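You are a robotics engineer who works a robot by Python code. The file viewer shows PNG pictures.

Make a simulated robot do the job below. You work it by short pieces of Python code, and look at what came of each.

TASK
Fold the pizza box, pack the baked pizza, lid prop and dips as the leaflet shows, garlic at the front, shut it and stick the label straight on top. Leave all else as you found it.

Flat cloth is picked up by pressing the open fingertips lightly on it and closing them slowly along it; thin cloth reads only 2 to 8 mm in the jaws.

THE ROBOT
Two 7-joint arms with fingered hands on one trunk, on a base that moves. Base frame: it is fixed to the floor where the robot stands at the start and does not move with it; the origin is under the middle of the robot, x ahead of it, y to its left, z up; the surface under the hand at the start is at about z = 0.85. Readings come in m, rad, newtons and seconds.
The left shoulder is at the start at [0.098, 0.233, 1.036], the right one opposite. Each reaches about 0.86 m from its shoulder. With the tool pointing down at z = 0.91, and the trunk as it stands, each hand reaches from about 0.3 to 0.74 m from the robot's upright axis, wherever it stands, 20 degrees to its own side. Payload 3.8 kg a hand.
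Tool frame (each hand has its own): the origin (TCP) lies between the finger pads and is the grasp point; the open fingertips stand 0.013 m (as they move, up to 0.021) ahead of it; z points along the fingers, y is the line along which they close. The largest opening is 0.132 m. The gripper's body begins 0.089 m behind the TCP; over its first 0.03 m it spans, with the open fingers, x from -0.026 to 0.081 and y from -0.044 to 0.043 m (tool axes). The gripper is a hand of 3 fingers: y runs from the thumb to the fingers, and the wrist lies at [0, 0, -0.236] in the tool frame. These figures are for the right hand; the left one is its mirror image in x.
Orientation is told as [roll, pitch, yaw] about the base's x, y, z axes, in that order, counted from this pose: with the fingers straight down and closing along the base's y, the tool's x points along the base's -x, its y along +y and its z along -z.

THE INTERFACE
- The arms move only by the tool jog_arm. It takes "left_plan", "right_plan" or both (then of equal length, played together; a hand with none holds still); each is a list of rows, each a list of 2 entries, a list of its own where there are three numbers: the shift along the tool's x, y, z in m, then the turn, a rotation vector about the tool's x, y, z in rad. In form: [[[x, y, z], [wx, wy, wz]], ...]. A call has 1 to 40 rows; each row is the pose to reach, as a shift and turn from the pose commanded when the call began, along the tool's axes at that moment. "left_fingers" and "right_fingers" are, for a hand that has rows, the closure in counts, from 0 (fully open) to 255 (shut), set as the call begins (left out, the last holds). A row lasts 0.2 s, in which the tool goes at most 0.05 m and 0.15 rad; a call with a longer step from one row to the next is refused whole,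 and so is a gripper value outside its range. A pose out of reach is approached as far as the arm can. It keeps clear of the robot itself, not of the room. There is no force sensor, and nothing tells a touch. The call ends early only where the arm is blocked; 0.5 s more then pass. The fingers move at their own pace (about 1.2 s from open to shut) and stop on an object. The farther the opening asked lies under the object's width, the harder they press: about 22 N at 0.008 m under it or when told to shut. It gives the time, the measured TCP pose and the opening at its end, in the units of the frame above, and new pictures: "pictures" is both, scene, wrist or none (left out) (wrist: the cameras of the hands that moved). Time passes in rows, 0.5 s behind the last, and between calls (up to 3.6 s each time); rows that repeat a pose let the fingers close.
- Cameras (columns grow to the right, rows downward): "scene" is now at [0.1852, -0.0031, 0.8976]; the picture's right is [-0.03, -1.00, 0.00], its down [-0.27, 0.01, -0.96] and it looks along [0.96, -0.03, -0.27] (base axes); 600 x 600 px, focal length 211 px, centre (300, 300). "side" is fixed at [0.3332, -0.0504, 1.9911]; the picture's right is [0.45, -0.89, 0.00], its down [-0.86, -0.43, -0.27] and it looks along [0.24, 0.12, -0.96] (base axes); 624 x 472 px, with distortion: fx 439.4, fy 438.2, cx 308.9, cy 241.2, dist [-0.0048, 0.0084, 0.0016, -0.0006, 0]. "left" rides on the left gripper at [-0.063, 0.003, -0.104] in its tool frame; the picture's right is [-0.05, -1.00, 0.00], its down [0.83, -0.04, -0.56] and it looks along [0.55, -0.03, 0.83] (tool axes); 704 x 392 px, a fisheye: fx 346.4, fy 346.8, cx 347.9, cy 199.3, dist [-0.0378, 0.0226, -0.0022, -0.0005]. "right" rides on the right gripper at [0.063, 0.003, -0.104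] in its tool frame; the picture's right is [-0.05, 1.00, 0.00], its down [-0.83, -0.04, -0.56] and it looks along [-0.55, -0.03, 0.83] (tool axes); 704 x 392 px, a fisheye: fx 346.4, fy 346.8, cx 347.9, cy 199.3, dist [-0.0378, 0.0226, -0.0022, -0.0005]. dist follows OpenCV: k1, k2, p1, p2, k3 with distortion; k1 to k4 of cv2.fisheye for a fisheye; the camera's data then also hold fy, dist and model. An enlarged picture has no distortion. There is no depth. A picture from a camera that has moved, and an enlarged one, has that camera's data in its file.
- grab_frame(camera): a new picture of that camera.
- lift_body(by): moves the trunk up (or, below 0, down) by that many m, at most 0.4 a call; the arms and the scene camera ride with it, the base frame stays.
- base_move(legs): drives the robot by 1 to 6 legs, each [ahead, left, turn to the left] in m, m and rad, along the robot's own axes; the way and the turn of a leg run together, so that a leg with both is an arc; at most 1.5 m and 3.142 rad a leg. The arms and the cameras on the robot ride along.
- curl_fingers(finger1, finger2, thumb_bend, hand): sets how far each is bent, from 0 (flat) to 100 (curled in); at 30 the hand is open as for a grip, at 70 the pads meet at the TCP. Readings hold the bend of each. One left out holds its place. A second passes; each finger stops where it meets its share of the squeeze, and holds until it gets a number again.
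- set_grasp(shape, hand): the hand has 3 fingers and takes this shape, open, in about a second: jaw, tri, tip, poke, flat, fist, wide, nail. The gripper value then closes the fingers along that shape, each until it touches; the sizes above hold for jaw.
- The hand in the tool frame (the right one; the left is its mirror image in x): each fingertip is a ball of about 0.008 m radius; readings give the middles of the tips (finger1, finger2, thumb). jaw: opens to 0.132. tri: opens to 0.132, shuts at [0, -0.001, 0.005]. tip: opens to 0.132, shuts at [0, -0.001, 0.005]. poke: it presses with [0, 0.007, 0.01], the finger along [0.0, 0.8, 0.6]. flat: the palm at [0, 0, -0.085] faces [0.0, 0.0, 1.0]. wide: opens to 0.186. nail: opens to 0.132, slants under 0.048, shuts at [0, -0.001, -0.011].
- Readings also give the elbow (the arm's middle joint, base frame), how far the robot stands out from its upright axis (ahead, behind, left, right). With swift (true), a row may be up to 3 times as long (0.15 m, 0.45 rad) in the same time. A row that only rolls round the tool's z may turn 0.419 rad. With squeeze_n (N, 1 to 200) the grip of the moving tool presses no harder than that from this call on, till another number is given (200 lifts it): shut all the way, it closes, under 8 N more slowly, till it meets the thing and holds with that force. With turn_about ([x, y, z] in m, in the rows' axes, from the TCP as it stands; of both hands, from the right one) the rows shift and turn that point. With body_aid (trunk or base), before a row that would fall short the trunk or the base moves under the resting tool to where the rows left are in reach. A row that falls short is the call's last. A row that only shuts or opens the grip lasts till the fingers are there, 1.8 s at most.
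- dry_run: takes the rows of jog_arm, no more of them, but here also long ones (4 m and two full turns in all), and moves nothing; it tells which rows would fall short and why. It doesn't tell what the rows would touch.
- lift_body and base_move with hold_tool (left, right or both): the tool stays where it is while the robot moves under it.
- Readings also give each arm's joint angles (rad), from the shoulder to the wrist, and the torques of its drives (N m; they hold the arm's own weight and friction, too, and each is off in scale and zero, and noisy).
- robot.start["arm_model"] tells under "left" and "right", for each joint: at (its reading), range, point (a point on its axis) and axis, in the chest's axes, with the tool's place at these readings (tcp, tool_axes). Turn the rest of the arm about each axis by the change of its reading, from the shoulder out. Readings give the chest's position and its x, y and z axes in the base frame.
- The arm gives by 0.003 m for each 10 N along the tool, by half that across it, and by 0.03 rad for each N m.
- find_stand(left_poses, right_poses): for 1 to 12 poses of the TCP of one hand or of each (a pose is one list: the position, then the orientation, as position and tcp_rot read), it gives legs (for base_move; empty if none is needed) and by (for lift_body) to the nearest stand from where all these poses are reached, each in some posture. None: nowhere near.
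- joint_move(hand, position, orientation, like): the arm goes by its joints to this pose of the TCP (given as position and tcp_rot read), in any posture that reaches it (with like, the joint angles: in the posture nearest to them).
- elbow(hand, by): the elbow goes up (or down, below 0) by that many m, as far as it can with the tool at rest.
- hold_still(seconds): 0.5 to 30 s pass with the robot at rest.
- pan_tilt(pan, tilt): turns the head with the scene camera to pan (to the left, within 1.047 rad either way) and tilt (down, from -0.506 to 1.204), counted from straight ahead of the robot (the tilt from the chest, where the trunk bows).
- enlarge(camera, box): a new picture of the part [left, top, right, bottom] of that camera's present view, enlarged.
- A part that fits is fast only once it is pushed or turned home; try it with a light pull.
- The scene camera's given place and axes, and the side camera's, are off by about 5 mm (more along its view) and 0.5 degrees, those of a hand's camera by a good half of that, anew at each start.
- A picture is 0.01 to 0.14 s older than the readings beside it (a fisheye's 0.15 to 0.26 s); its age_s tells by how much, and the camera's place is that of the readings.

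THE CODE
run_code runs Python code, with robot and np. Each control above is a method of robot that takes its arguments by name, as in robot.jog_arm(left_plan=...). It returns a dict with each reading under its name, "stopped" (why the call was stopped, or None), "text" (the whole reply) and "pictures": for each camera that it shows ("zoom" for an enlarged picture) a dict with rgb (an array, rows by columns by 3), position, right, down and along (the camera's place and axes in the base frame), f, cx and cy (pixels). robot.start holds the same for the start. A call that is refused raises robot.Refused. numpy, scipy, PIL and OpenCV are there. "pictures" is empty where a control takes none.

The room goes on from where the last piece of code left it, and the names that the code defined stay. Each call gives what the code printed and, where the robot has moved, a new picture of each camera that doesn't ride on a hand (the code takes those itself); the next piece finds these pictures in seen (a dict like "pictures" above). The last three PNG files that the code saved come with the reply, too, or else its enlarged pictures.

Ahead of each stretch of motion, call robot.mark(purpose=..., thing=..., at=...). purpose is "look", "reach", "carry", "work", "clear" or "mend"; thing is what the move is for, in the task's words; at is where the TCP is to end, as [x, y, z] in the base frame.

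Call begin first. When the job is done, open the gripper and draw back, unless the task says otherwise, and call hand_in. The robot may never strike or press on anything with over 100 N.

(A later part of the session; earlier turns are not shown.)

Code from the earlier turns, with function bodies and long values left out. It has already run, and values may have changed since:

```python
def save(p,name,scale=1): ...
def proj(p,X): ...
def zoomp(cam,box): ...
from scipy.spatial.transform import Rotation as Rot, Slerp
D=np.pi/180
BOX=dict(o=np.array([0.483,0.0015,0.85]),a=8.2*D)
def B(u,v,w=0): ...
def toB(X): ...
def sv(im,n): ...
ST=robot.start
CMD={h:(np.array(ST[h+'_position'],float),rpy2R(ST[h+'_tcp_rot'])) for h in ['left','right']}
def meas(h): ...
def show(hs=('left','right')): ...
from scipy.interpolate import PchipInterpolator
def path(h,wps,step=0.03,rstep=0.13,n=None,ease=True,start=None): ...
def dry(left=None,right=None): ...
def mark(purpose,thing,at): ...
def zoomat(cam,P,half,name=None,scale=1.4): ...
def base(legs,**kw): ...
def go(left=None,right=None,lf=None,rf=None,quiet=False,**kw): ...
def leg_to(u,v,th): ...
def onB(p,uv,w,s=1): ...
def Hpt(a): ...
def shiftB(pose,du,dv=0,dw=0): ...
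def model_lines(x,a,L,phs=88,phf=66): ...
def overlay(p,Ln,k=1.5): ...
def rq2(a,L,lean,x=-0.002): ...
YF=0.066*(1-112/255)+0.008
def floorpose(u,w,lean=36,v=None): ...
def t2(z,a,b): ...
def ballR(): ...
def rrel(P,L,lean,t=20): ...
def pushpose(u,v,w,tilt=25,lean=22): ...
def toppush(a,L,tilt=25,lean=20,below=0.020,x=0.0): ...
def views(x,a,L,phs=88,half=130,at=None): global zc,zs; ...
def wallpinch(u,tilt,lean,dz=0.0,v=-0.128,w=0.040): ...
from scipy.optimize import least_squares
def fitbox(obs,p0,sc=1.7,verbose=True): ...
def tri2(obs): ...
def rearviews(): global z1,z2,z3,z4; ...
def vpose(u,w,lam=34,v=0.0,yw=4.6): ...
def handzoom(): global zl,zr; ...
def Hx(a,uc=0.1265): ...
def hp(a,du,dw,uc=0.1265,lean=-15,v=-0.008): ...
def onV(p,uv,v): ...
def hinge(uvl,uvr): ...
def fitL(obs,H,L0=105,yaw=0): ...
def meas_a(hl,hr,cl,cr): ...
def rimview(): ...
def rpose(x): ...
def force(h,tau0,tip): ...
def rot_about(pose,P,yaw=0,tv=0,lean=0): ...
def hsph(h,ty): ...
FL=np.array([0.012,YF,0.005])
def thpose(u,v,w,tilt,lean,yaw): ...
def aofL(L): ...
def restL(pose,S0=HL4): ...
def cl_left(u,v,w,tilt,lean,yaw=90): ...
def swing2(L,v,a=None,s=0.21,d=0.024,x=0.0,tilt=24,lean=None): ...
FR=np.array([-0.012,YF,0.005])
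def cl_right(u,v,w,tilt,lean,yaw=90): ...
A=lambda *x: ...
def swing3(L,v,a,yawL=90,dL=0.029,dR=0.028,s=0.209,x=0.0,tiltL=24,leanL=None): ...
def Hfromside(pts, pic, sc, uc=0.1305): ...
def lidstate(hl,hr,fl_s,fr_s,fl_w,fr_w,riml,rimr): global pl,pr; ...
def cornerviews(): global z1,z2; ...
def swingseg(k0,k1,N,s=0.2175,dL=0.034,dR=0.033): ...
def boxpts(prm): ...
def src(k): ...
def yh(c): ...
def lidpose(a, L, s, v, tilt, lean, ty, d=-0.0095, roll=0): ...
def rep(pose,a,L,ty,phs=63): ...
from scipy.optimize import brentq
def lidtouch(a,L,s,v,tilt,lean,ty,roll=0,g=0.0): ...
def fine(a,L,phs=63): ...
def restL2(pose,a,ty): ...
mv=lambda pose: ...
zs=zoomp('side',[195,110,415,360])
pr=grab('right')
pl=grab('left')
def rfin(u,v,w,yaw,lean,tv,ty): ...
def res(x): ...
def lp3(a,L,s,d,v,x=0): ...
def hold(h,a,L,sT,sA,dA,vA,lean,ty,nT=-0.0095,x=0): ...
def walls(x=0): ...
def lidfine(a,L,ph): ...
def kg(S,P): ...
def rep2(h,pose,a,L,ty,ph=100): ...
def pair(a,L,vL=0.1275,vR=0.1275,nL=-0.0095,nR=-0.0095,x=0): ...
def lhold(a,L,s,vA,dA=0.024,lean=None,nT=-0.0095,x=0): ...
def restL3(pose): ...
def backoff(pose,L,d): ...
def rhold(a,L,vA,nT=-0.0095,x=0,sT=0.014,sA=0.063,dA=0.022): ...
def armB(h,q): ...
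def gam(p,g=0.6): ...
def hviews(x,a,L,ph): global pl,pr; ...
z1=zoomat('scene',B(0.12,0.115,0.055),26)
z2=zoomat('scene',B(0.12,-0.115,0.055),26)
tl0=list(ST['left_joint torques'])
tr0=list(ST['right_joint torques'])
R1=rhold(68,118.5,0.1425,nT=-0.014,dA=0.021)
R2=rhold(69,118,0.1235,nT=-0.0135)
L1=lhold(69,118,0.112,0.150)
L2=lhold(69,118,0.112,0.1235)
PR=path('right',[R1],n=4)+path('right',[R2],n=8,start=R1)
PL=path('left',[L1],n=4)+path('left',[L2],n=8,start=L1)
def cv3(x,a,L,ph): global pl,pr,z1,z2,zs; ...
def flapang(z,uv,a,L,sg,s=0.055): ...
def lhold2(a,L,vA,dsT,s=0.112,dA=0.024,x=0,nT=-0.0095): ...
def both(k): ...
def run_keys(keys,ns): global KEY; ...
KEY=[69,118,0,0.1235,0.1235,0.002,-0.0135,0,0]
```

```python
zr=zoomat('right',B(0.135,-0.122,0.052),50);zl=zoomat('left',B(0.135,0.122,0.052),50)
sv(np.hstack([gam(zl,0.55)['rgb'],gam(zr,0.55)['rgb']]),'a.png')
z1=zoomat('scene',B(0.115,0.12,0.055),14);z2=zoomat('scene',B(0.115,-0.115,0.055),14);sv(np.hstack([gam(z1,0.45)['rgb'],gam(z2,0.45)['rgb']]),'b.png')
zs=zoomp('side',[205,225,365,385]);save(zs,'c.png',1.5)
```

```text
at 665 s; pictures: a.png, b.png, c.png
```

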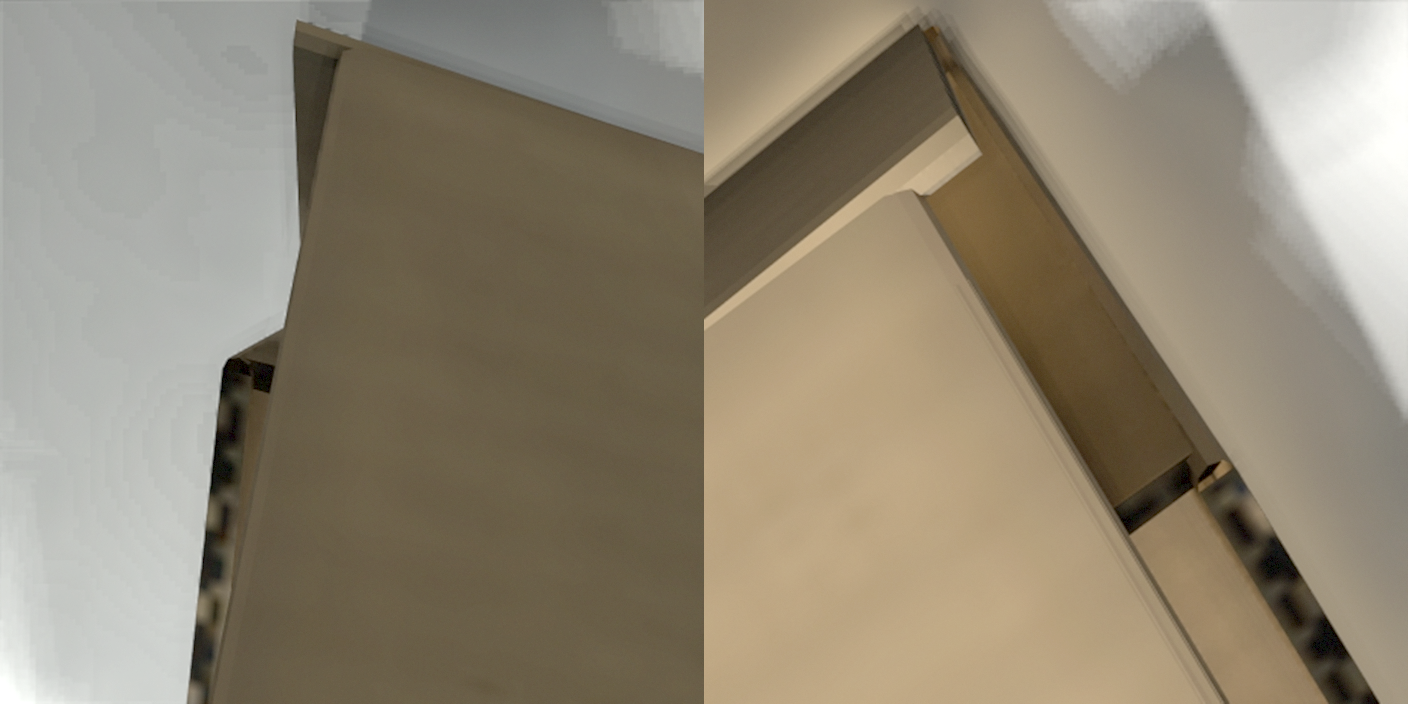

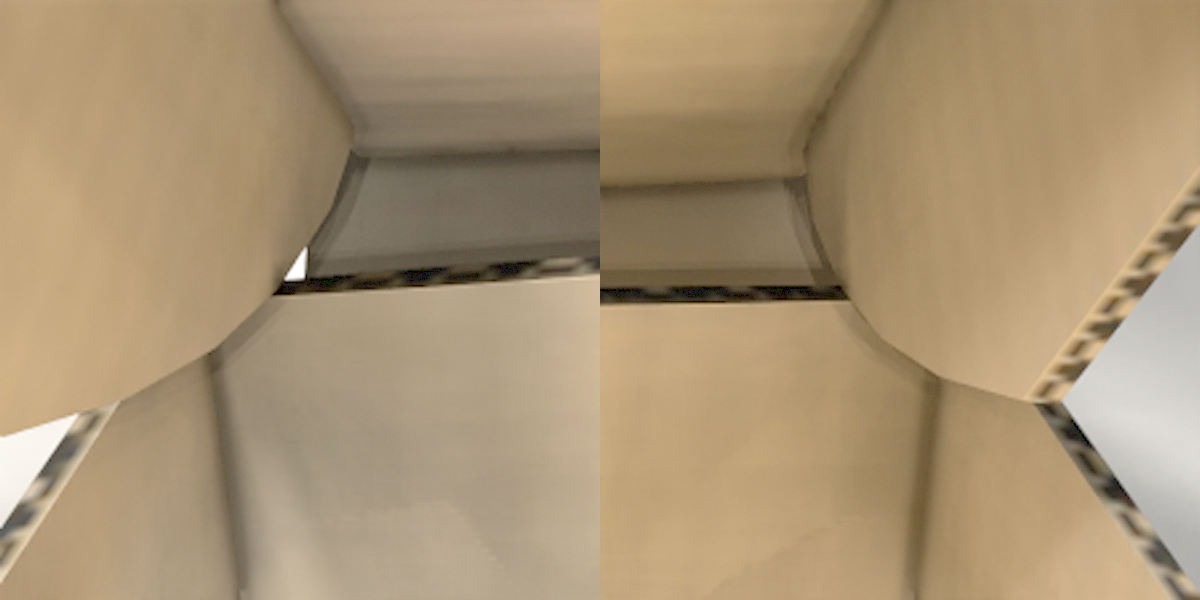

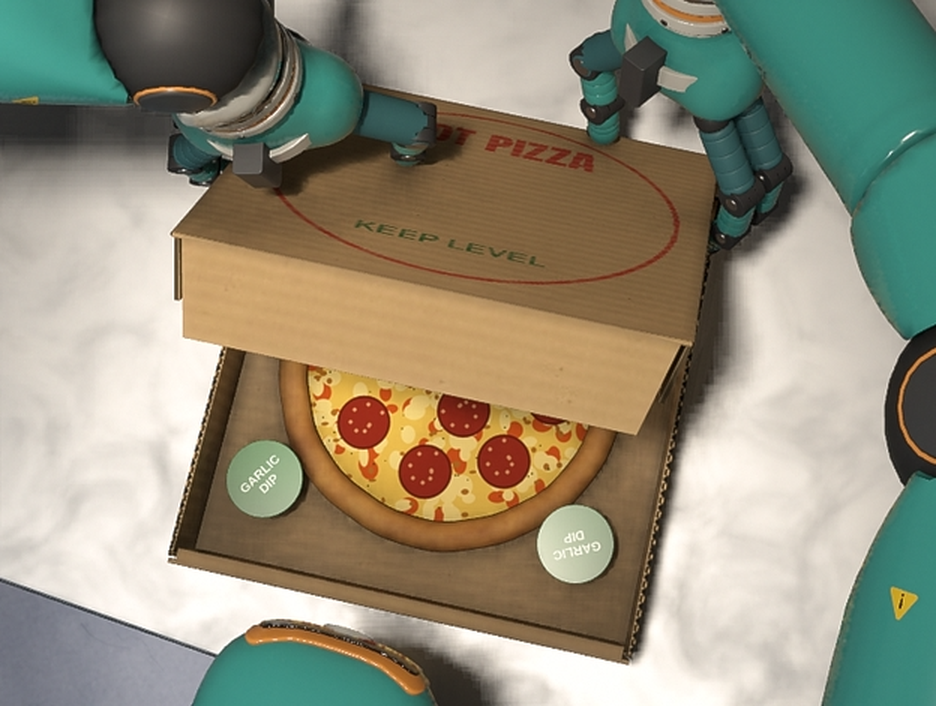

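```python
print('R wall top',onB(zr,(518,462),0.054).round(4),'R bottom',onB(zr,(233,28),0.001).round(4),'back bottom',onB(zr,(216,25),0.001).round(4),'ear top',onB(zr,(440,500),0.052).round(4))
for w in (0.050,0.053,0.056): print(w,'R back top outer',onB(zr,(254,116),w).round(4),'inner',onB(zr,(276,153),w).round(4),'L outer',onB(zl,(297,21),w).round(4),'inner',onB(zl,(296,44),w).round(4))
print('L wall top',onB(zl,(228,360),0.054).round(4))
print('rim',onB(zs,(168,560),0.058,1.5).round(4),onB(zs,(628,662),0.058,1.5).round(4))
for w in (0.25,0.26,0.27):print(w,'lid far',onB(zs,(172,234),w,1.5).round(4),onB(zs,(694,342),w,1.5).round(4))
print('scene hinge',onB(z1,(355,155),0.053).round(4),onB(z2,(205,175),0.053).round(4),'ear',onB(z1,(400,288),0.052).round(4),onB(z2,(100,303),0.052).round(4))
```

```text
R wall top [ 0.1246 -0.1276  0.054 ] R bottom [ 0.1274 -0.1261  0.001 ] back bottom [ 0.1284 -0.1252  0.001 ] ear top [ 0.124  -0.1227  0.052 ]
0.05 R back top outer [ 0.1491 -0.125   0.05  ] inner [ 0.1467 -0.125   0.05  ] L outer [0.1407 0.128  0.05  ] inner [0.1392 0.1279 0.05  ]
0.053 R back top outer [ 0.1508 -0.125   0.053 ] inner [ 0.1485 -0.125   0.053 ] L outer [0.1406 0.1278 0.053 ] inner [0.1391 0.1277 0.053 ]
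0.056 R back top outer [ 0.1525 -0.1251  0.056 ] inner [ 0.1503 -0.1251  0.056 ] L outer [0.1405 0.1276 0.056 ] inner [0.1391 0.1275 0.056 ]
L wall top [0.116  0.1302 0.054 ]
rim [-0.1394  0.1259  0.058 ] [-0.1369 -0.1288  0.058 ]
0.25 lid far [0.0063 0.1251 0.25  ] [ 0.0099 -0.123   0.25  ]
0.26 lid far [0.0049 0.1227 0.26  ] [ 0.0084 -0.1227  0.26  ]
0.27 lid far [0.0034 0.1202 0.27  ] [ 0.0069 -0.1224  0.27  ]
scene hinge [0.1395 0.1261 0.053 ] [ 0.1401 -0.1149  0.053 ] ear [0.121  0.1154 0.052 ] [ 0.1222 -0.0986  0.052 ]
at 665 s; pictures: none, as the robot has not moved
```

```python
PRM=dict(sL=0.116,dL=0.0269,nL=-0.0085,sT=0.0166,sA=0.0664,dA=0.022)
def both(k):
    a,L,x,vL,vR,dsT,nT,du,dw=k
    l=lhold2(a,L,vL,dsT,s=PRM['sL'],dA=PRM['dL'],x=x,nT=PRM['nL'])
    r=hold('right',a,L,PRM['sT'],PRM['sA'],PRM['dA'],vR,np.interp(L,[110,120,132,152,168],[-34,-27,-18,-3,8]),YF,nT,x)[0]
    return l,shiftB(r,du,0,dw)
KEY=[67.5,123.5,-0.007,0.1225,0.1235,-0.005,-0.0078,-0.004,-0.0035]
l,r=both(KEY);print((toB(l[0])-toB(CMD['left'][0])).round(4),(toB(r[0])-toB(CMD['right'][0])).round(4),Rot.from_matrix(l[1]@CMD['left'][1].T).magnitude()/D,Rot.from_matrix(r[1]@CMD['right'][1].T).magnitude()/D)
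dry(right=[both([68,115,-0.007,0.1215,0.1235,-0.005,-0.0075,-0.004,-0.006])[1]])
run_keys([[68,115,-0.007,0.1215,0.1235,-0.005,-0.0075,-0.004,-0.0055],[76,115,-0.007,0.1215,0.1235,-0.005,-0.007,-0.0045,-0.0075]],[6,6])
def cv4():
    global zl,zr,z1,z2,zs
    x=KEY[2];zr=zoomat('right',B(0.135+x,-0.122,0.052),60);zl=zoomat('left',B(0.135+x,0.122,0.052),60)
    sv(np.hstack([gam(zl,0.55)['rgb'],gam(zr,0.55)['rgb']]),'a.png')
    z1=zoomat('scene',B(0.105+x,0.115,0.06),28);z2=zoomat('scene',B(0.105+x,-0.115,0.06),28);sv(np.hstack([gam(z1,0.45)['rgb'],gam(z2,0.45)['rgb']]),'b.png')
    zs=zoomp('side',[205,225,365,385]);save(zs,'c.png',1.5)
cv4()
```

```text
[-0.0013  0.0006 -0.0015] [-0.0005 -0.0004 -0.0002] 1.3379676320803806 0.7932813561617744
dry: every row is in reach
left B [ 86.1  84.3 156.4] err [ 1.4  2.5 -1. ] roterr [ 0.2 -0.2 -0.3] w 0.0736 elb [-28. 382. 452.] q [ 1.94  1.01 -1.64  1.84 -1.18  1.22 -0.12]
    tips(B) [[86.4, 128.5, 144.5], [62.9, 123.3, 147.5], [96.8, 40.2, 158.0]] tq [17.52, 2.03, 6.44, 1.02, -0.01, -1.72, -0.08]
right B [117.6 -92.5  85.8] err [ 4.6 -1.3  3. ] roterr [ 0.2 -0.4 -0.3] w 0.0733 elb [ -14. -214.  384.] q [ 1.89  0.37 -2.01  0.83 -0.69  1.68 -0.48]
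    tips(B) [[105.2, -137.0, 90.4], [86.9, -124.0, 100.5], [134.5, -53.9, 68.9]] tq [15.06, 1.4, 4.75, -0.65, 1.61, 0.01, 0.02]
[[-0.0116, 0.0438, 0.0061], [0.0126, 0.0442, 0.0049], [0.0002, -0.0453, 0.0036]] [[0.0122, 0.0445, 0.0053], [-0.0124, 0.0444, 0.0048], [-0.0009, -0.0453, 0.0035]] [ 1.  -6.4  1.4] [-4.6  5.8 -5.2]
at 668 s; pictures: scene, side, a.png, b.png, c.png
```

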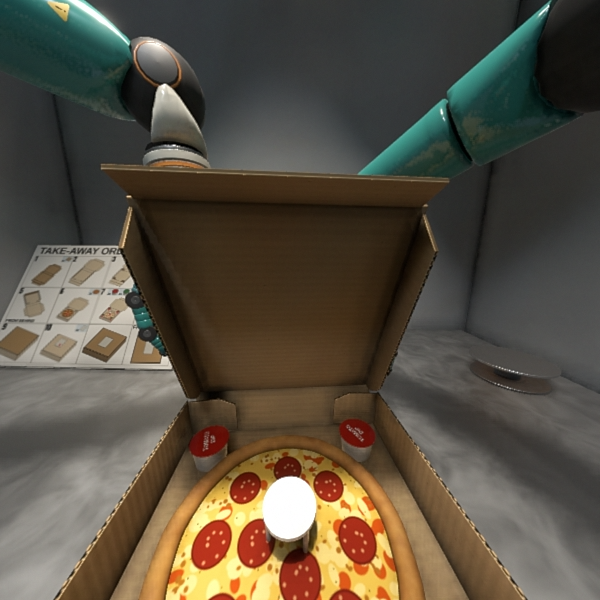

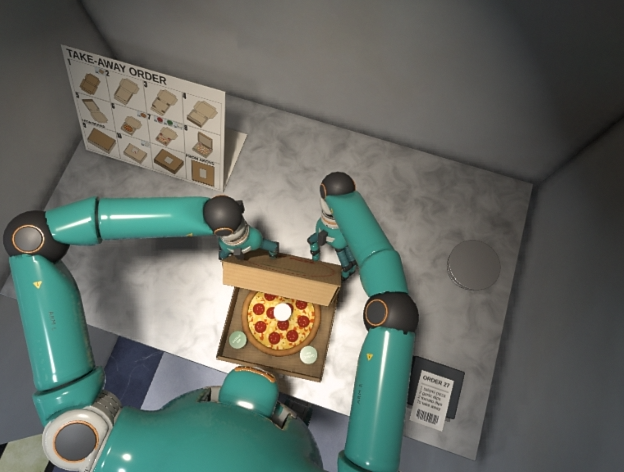

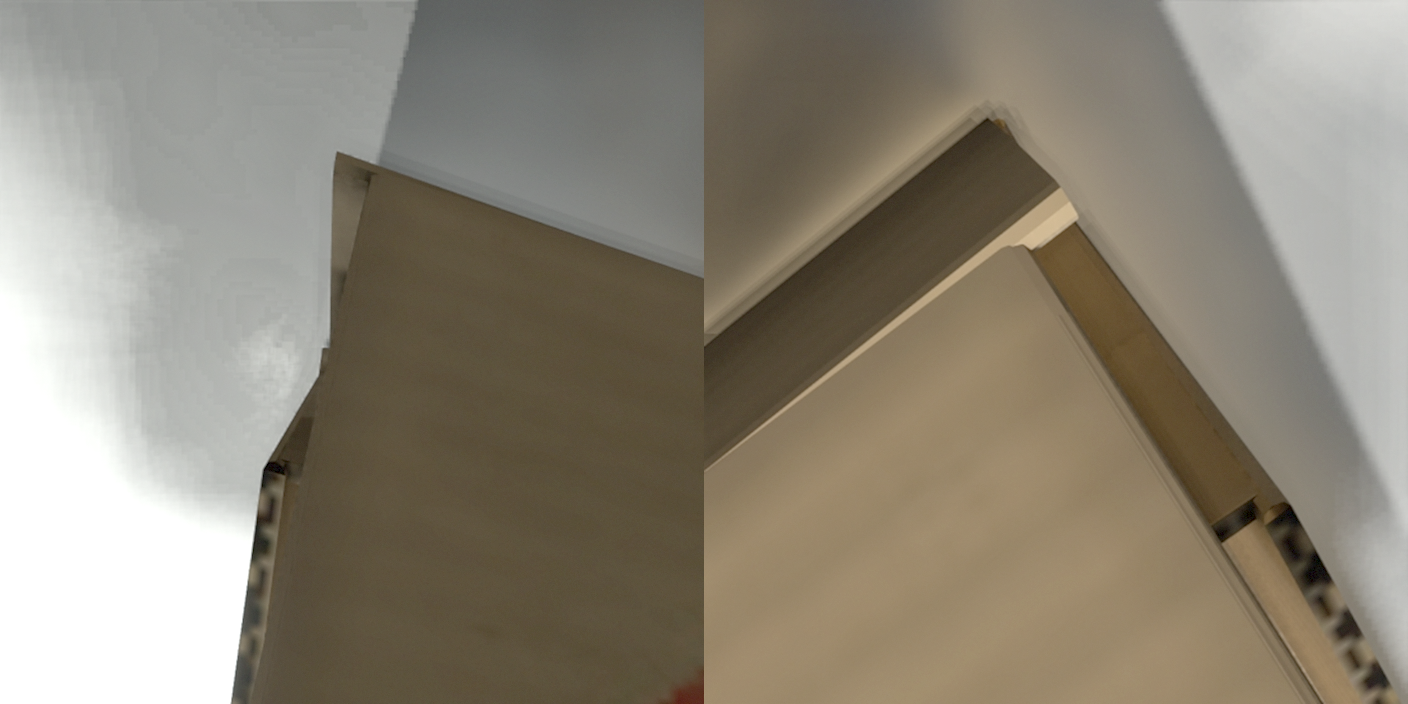

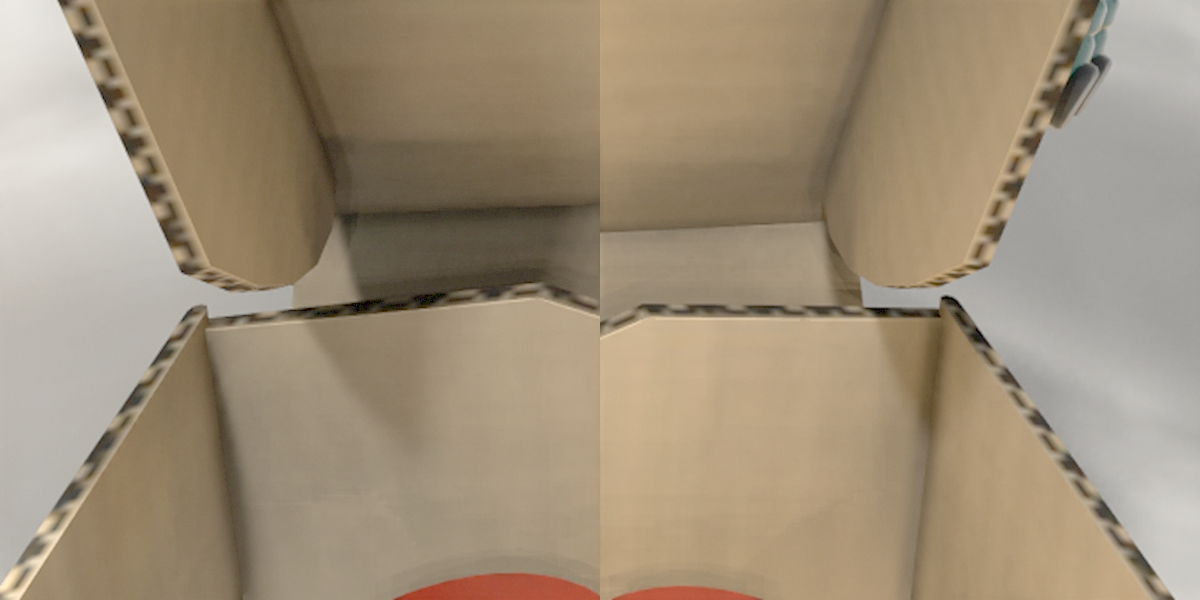

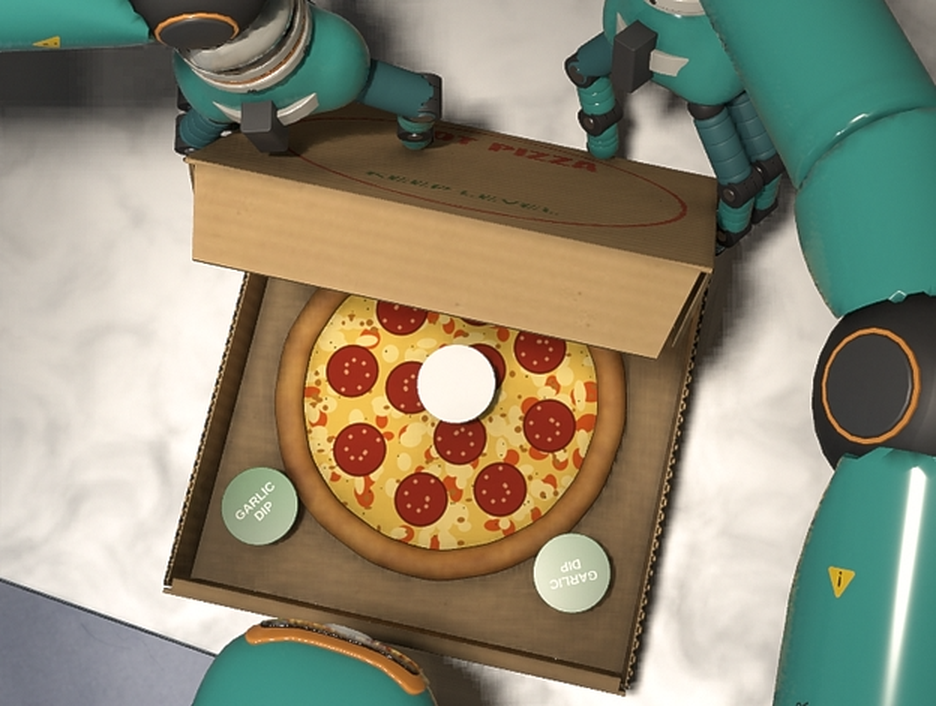

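```python
def state(rw,rh,lw,lh,riml,rimr,fl_,fr_,verbose=True):
    a1=onB(zr,rw,0.054);b1=onB(zl,lw,0.054);rl,rr=onB(zs,riml,0.058,1.5),onB(zs,rimr,0.058,1.5)
    x=((a1[0]+b1[0])/2-0.127+((rl[0]+rr[0])/2+0.1315))/2;a=70
    for _ in range(5):
        w=Hpt(a)[1]+0.001;a2,b2=onB(zr,rh,w),onB(zl,lh,w);du=((a2[0]-a1[0])+(b2[0]-b1[0]))/2-0.002;a=np.degrees(np.arccos(du/0.054))
    H=Hpt(a)+A(x,0);f=lambda w:(onB(zs,fl_,w,1.5)+onB(zs,fr_,w,1.5))/2-A(0.002,0,0)
    w=brentq(lambda w:np.hypot(f(w)[0]-H[0],w-H[1])-0.2525,H[1]+0.005,0.33);L=np.degrees(np.arctan2(w-H[1],f(w)[0]-H[0]))
    e=A(np.cos(L*D),np.sin(L*D));n=A(-e[1],e[0]);o=[]
    for h,i in (('left',1),('left',2),('right',1),('right',2)):
        p,R=meas(h);X=toB(p+R@np.array(ST[h+'_fingertips'][i]));Y=X[[0,2]]-H;o.append((round(Y@e,4),round(Y@n,4),round(X[1],4)))
    print('x %.4f (hand %.4f %.4f rim %.4f %.4f) v %.4f rimv %.4f a %.1f (%.4f %.4f) L %.1f'%(x,a1[0],b1[0],rl[0],rr[0],(a1[1]+b1[1])/2,(rl[1]+rr[1])/2,a,a2[0]-a1[0],b2[0]-b1[0],L));print('LA,LT,RA,RT',o)
state((580,505),(368,205),(268,465),(337,163),(165,592),(624,693),(186,160),(713,269))
```

```text
x -0.0232 (hand 0.1063 0.1004 rim -0.1559 -0.1528) v -0.0014 rimv -0.0036 a 59.8 (0.0294 0.0290) L 112.7
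LA,LT,RA,RT [(0.1182, 0.0265, 0.1233), (0.1148, -0.0088, 0.0402), (0.0656, 0.0225, -0.124), (0.018, -0.0092, -0.0539)]
at 668 s; pictures: none, as the robot has not moved
```

```python
PRM.update(sL=0.118,dL=0.0265,sT=0.0175,sA=0.0656,dA=0.0225)
KEY=[60,112.7,-0.023,0.1215,0.1235,-0.005,-0.0085,-0.004,-0.0035]
l,r=both(KEY);print((toB(l[0])-toB(CMD['left'][0])).round(4),(toB(r[0])-toB(CMD['right'][0])).round(4),Rot.from_matrix(l[1]@CMD['left'][1].T).magnitude()/D,Rot.from_matrix(r[1]@CMD['right'][1].T).magnitude()/D)
run_keys([[65,112.7,-0.023,0.1215,0.1235,-0.005,-0.012,-0.001,0.001],[72.5,118,-0.023,0.1215,0.1235,-0.005,-0.012,-0.001,0.001],[77,127,-0.023,0.1215,0.1235,-0.005,-0.0115,-0.001,0.001]],[3,4,5])
cv4()
```

```text
[ 0.0015 -0.0001 -0.0017] [ 0.0003  0.0001 -0.0007] 1.750435926481075 2.2767496020668445
left B [ 47.7  82.3 145.1] err [ 0.7  0.5 -0.9] roterr [0.2 0.1 0.1] w 0.0737 elb [-42. 400. 464.] q [ 1.98  1.08 -1.68  2.1  -1.36  1.09  0.09]
    tips(B) [[49.5, 127.2, 131.5], [26.2, 122.7, 132.8], [57.4, 35.9, 149.4]] tq [14.02, 1.87, 4.9, 1.45, -0.11, -1.11, -0.25]
right B [ 94.  -93.8  86.2] err [-0.1 -1.4 -1.5] roterr [-0.1  0.1  0.6] w 0.0736 elb [ -27. -277.  431.] q [ 1.97  0.6  -1.99  1.28 -0.73  1.35 -0.32]
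    tips(B) [[78.9, -137.7, 84.7], [60.0, -124.5, 93.3], [114.9, -54.9, 75.6]] tq [18.24, 4.48, 6.61, -2.13, 1.15, -0.3, 0.21]
[[-0.0115, 0.0451, 0.0063], [0.0122, 0.0456, 0.0042], [0.0008, -0.0474, 0.0038]] [[0.0122, 0.0445, 0.0053], [-0.0124, 0.0444, 0.0048], [-0.0009, -0.0453, 0.0036]] [-0.4 -4.1 -3.4] [-0.5  5.3  1.2]
at 671 s; pictures: scene, side, a.png, b.png, c.png
```

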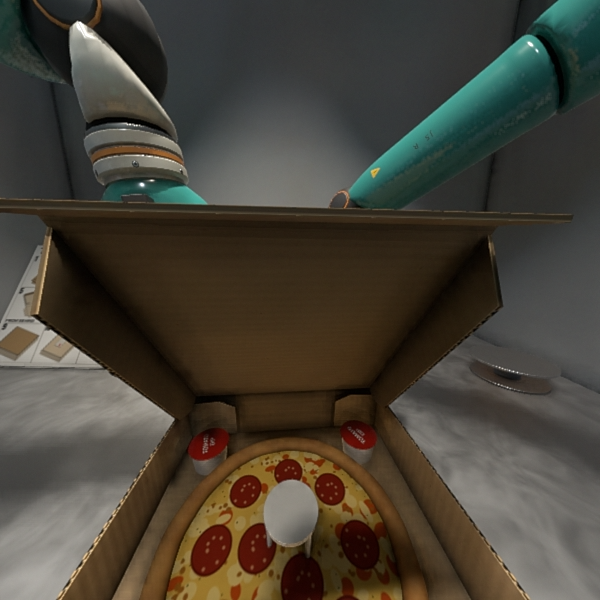

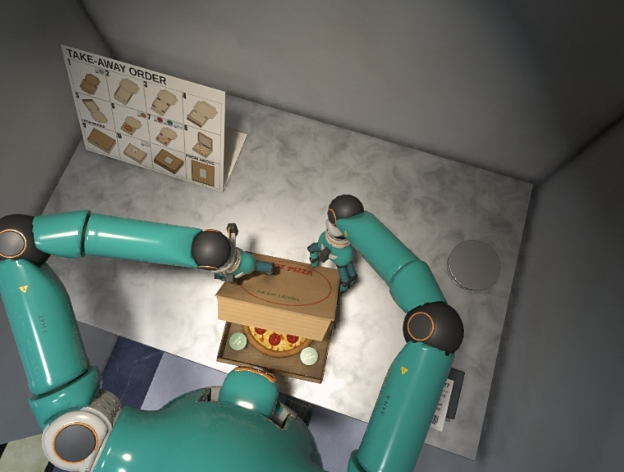

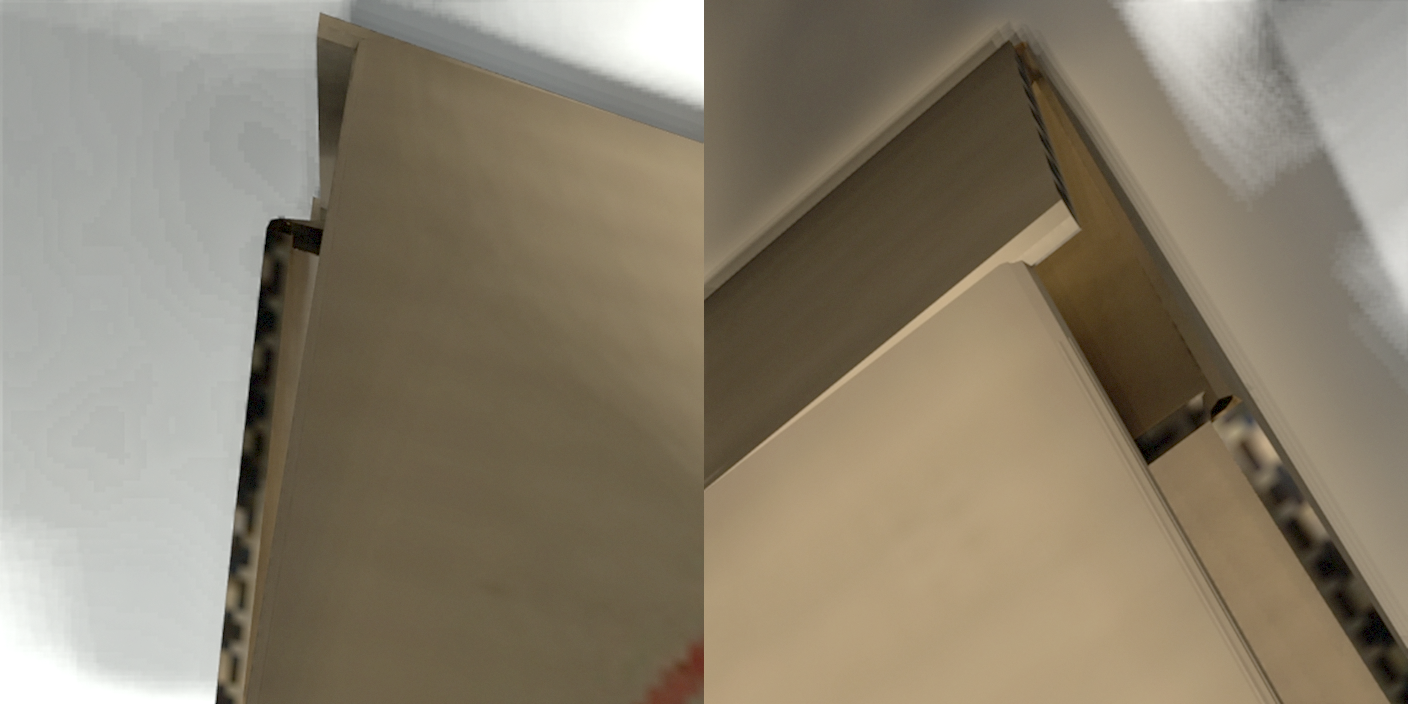

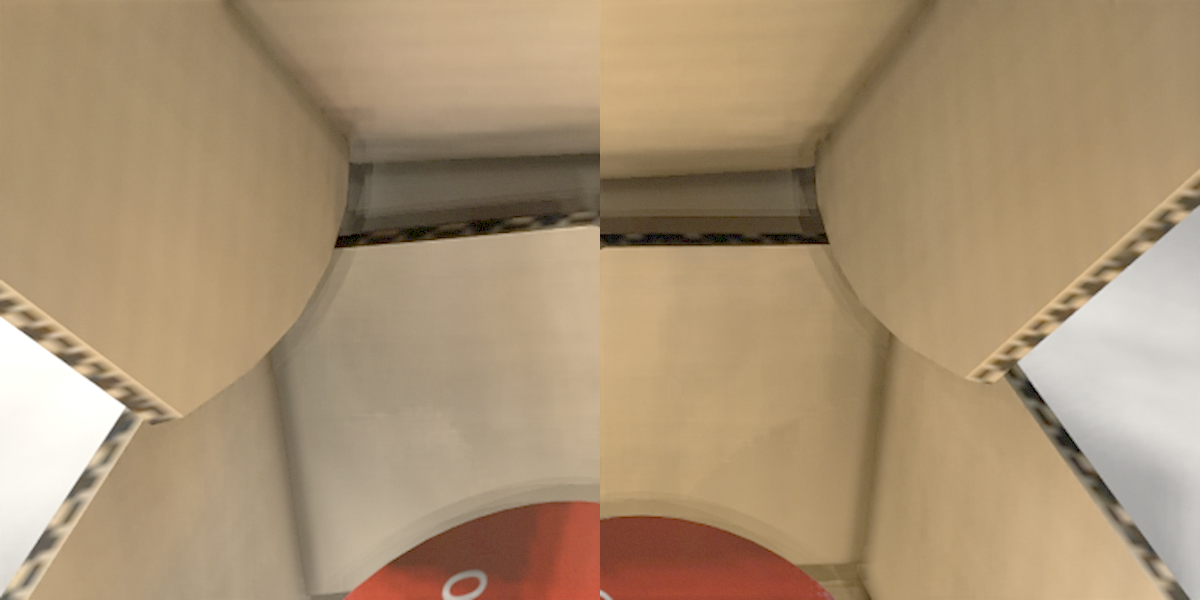

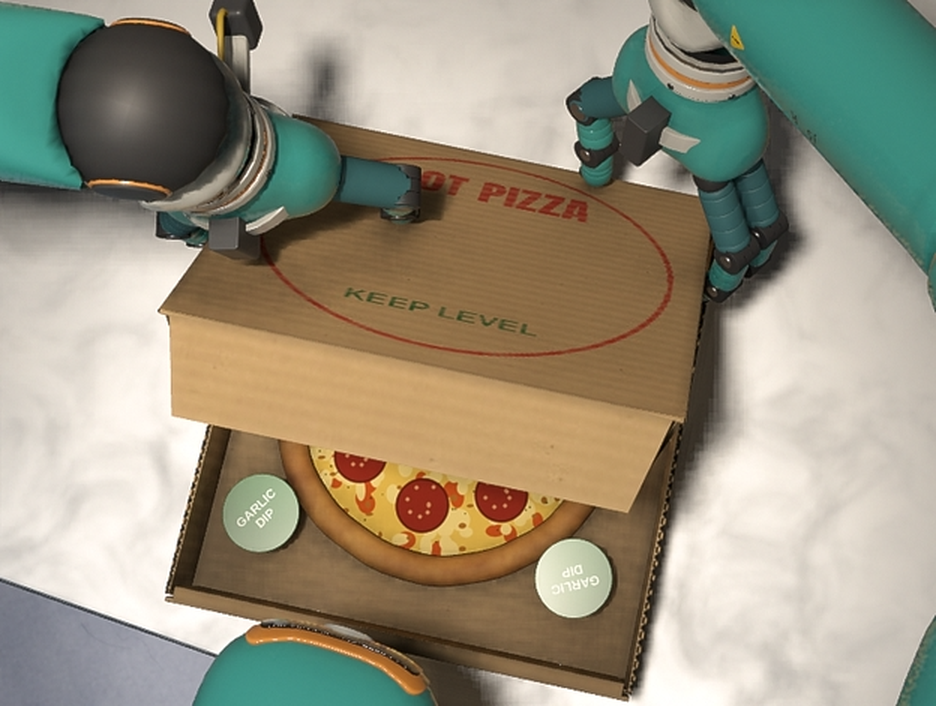

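```python
state((534,398),(370,218),(270,221),(319,25),(166,600),(628,699),(160,312),(685,419))
print('scene ear',onB(z1,(420,242),0.052).round(4),onB(z2,(100,246),0.052).round(4),'hinge',onB(z1,(420,163),0.054).round(4),onB(z2,(100,175),0.054).round(4))
def flapcorner(z,uv,a,L,x,sg):
    f=lambda q:(proj(z,B(*lp3(a,L,q[1],0.045*np.sin(q[0]*D),sg*(0.1225+0.045*np.cos(q[0]*D))+0.002,x)))[0]-A(*uv));return least_squares(f,[95,0.055]).x.round(3)
print(flapcorner(z1,(167,420),72,127,-0.026,1),flapcorner(z2,(380,382),72,127,-0.026,-1))
```

```text
x -0.0263 (hand 0.1034 0.0975 rim -0.1598 -0.1553) v -0.0015 rimv -0.0058 a 73.7 (0.0178 0.0166) L 126.0
LA,LT,RA,RT [(0.1178, 0.0277, 0.1227), (0.1129, -0.0073, 0.0359), (0.066, 0.0235, -0.1245), (0.0193, -0.0104, -0.0549)]
scene ear [0.1017 0.1107 0.052 ] [ 0.1045 -0.0982  0.052 ] hinge [0.1141 0.1152 0.054 ] [ 0.1163 -0.1023  0.054 ]
[103.454   0.056] [107.703   0.06 ]
at 671 s; pictures: none, as the robot has not moved
```

```python
keep={h:CMD[h] for h in CMD};m0={h:meas(h) for h in CMD}
r=base([leg_to(-0.430,0.052,2.5)],hold_tool='both');show()
print({h:(toB(meas(h)[0])-toB(m0[h][0])).round(4) for h in CMD},ST['left_fingertips'],ST['right_fingertips'])
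cv4()
```

```text
stopped: None
stand [-0.428  0.055] 2.5 out [0.635, 0.28, 0.468, 0.329]
left B [ 47.5  84.  146.2] err [0. 0. 0.] roterr [0. 0. 0.] w 0.0757 elb [-68. 389. 454.] q [ 1.95  1.04 -1.66  1.96 -1.32  1.11 -0.03]
    tips(B) [[49.4, 128.7, 134.5], [26.2, 125.0, 131.6], [58.3, 38.5, 149.9]] tq [15.1, 0.97, 4.89, 1.21, -0.2, -0.86, -0.2]
right B [ 93.6 -93.5  87. ] err [0. 0. 0.] roterr [0. 0. 0.] w 0.0734 elb [ -54. -257.  410.] q [ 1.93  0.53 -1.97  1.06 -0.72  1.45 -0.4 ]
    tips(B) [[78.3, -137.3, 85.4], [60.4, -123.9, 93.5], [114.9, -54.7, 76.5]] tq [18.26, 3.7, 6.45, -2.65, 1.19, 0.08, 0.15]
{'left': array([-0.0002,  0.0017,  0.0011]), 'right': array([-0.0003,  0.0003,  0.0008])} [[-0.0117, 0.0445, 0.0044], [0.0118, 0.0465, 0.0063], [-0.0004, -0.0467, 0.0045]] [[0.0122, 0.0445, 0.0053], [-0.0116, 0.0438, 0.0049], [-0.0009, -0.0453, 0.0036]]
at 672 s; pictures: scene, side, a.png, b.png, c.png
```

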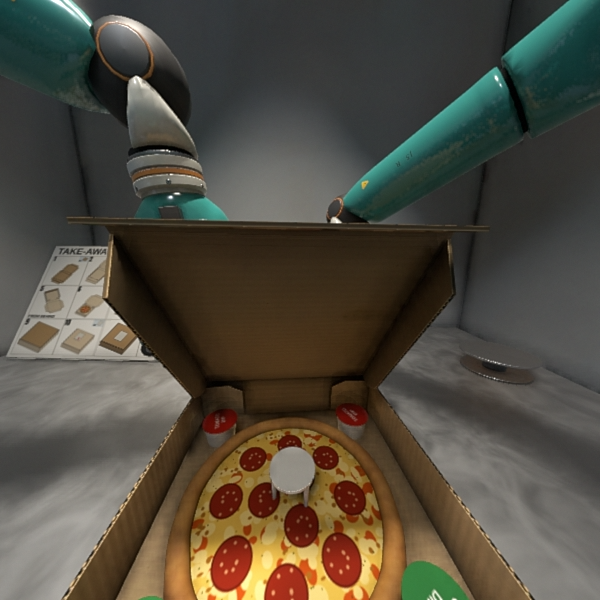

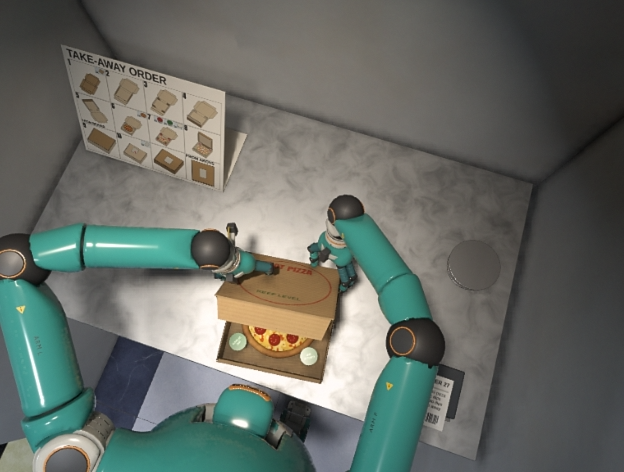

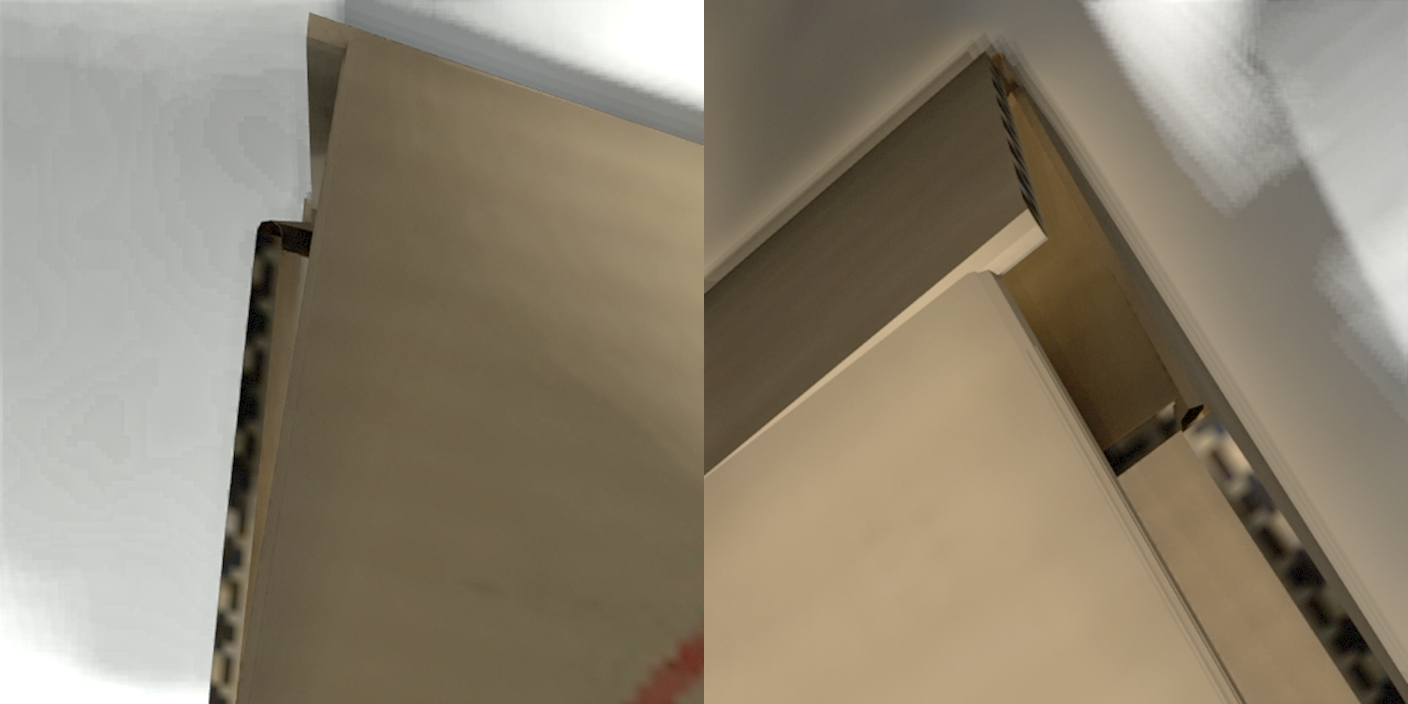

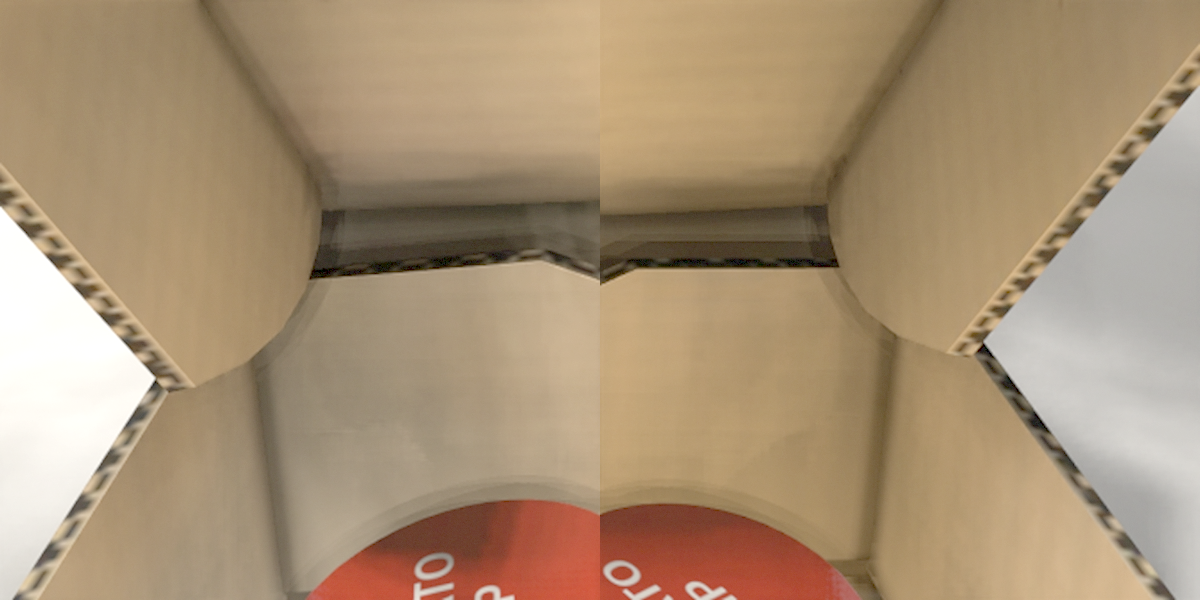

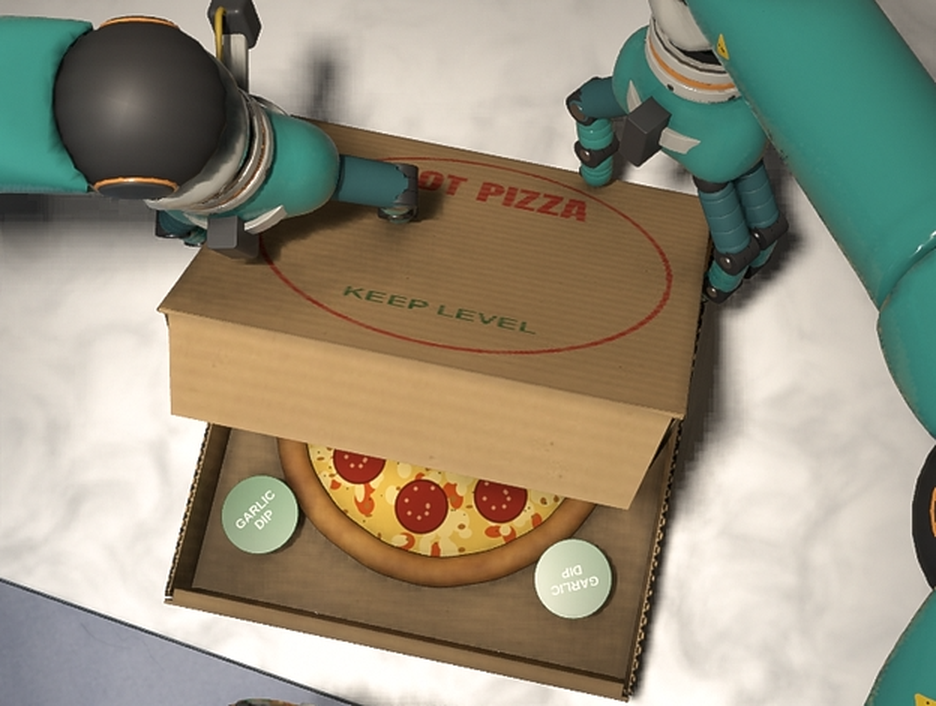

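```python
tl0=list(ST['left_joint torques']);tr0=list(ST['right_joint torques'])
PRM.update(sL=0.118,dL=0.0272,sT=0.0125,sA=0.066,dA=0.023)
KEY=[73.9,126,-0.0263,0.1225,0.1235,-0.005,-0.012,0,0.0005]
l,r=both(KEY);print((toB(l[0])-toB(CMD['left'][0])).round(4),(toB(r[0])-toB(CMD['right'][0])).round(4))
mark('work',"lid and back wall of the pizza box",both([88,152,-0.0263,0.1235,0.1235,0,-0.008,0,0])[1][0])
run_keys([[78,129,-0.0263,0.1225,0.124,-0.005,-0.0095,-0.001,0],[84,130,-0.0263,0.1225,0.124,-0.005,-0.008,-0.004,-0.006],[91,131,-0.0263,0.1225,0.124,-0.005,-0.0075,-0.005,-0.0095]],[3,2,3])
cv4()
```

```text
[ 0.0003 -0.001   0.0002] [ 0.0026 -0.0015 -0.0018]
left B [ 24.4  81.7 138.7] err [ 0.1 -1.3 -3. ] roterr [ 0.3 -0.  -0.3] w 0.0733 elb [-77. 399. 457.] q [ 1.95  1.08 -1.67  2.09 -1.4   1.06  0.08]
    tips(B) [[27.2, 126.1, 126.3], [3.4, 121.3, 124.4], [33.9, 36.8, 142.9]] tq [15.86, 2.29, 5.53, 0.62, -0.7, -1.44, -0.18]
right B [ 76.7 -93.2  79.6] err [5.4 0.8 5.8] roterr [ 1.  -0.7 -0.8] w 0.0752 elb [ -60. -264.  431.] q [ 1.98  0.58 -2.01  1.25 -0.78  1.32 -0.25]
    tips(B) [[59.9, -136.5, 79.6], [40.1, -124.9, 85.6], [101.5, -54.1, 67.0]] tq [10.68, -0.55, 3.9, 1.41, 1.21, -0.22, 0.02]
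[[-0.0117, 0.0445, 0.0044], [0.0126, 0.0451, 0.0049], [0.0002, -0.0458, 0.0048]] [[0.0122, 0.0445, 0.0053], [-0.0114, 0.0471, 0.0058], [-0.0004, -0.0478, 0.0042]] [ 2.3 -1.5  0.7] [ -4.2   2.4 -16.3]
at 674 s; pictures: scene, side, a.png, b.png, c.png
```

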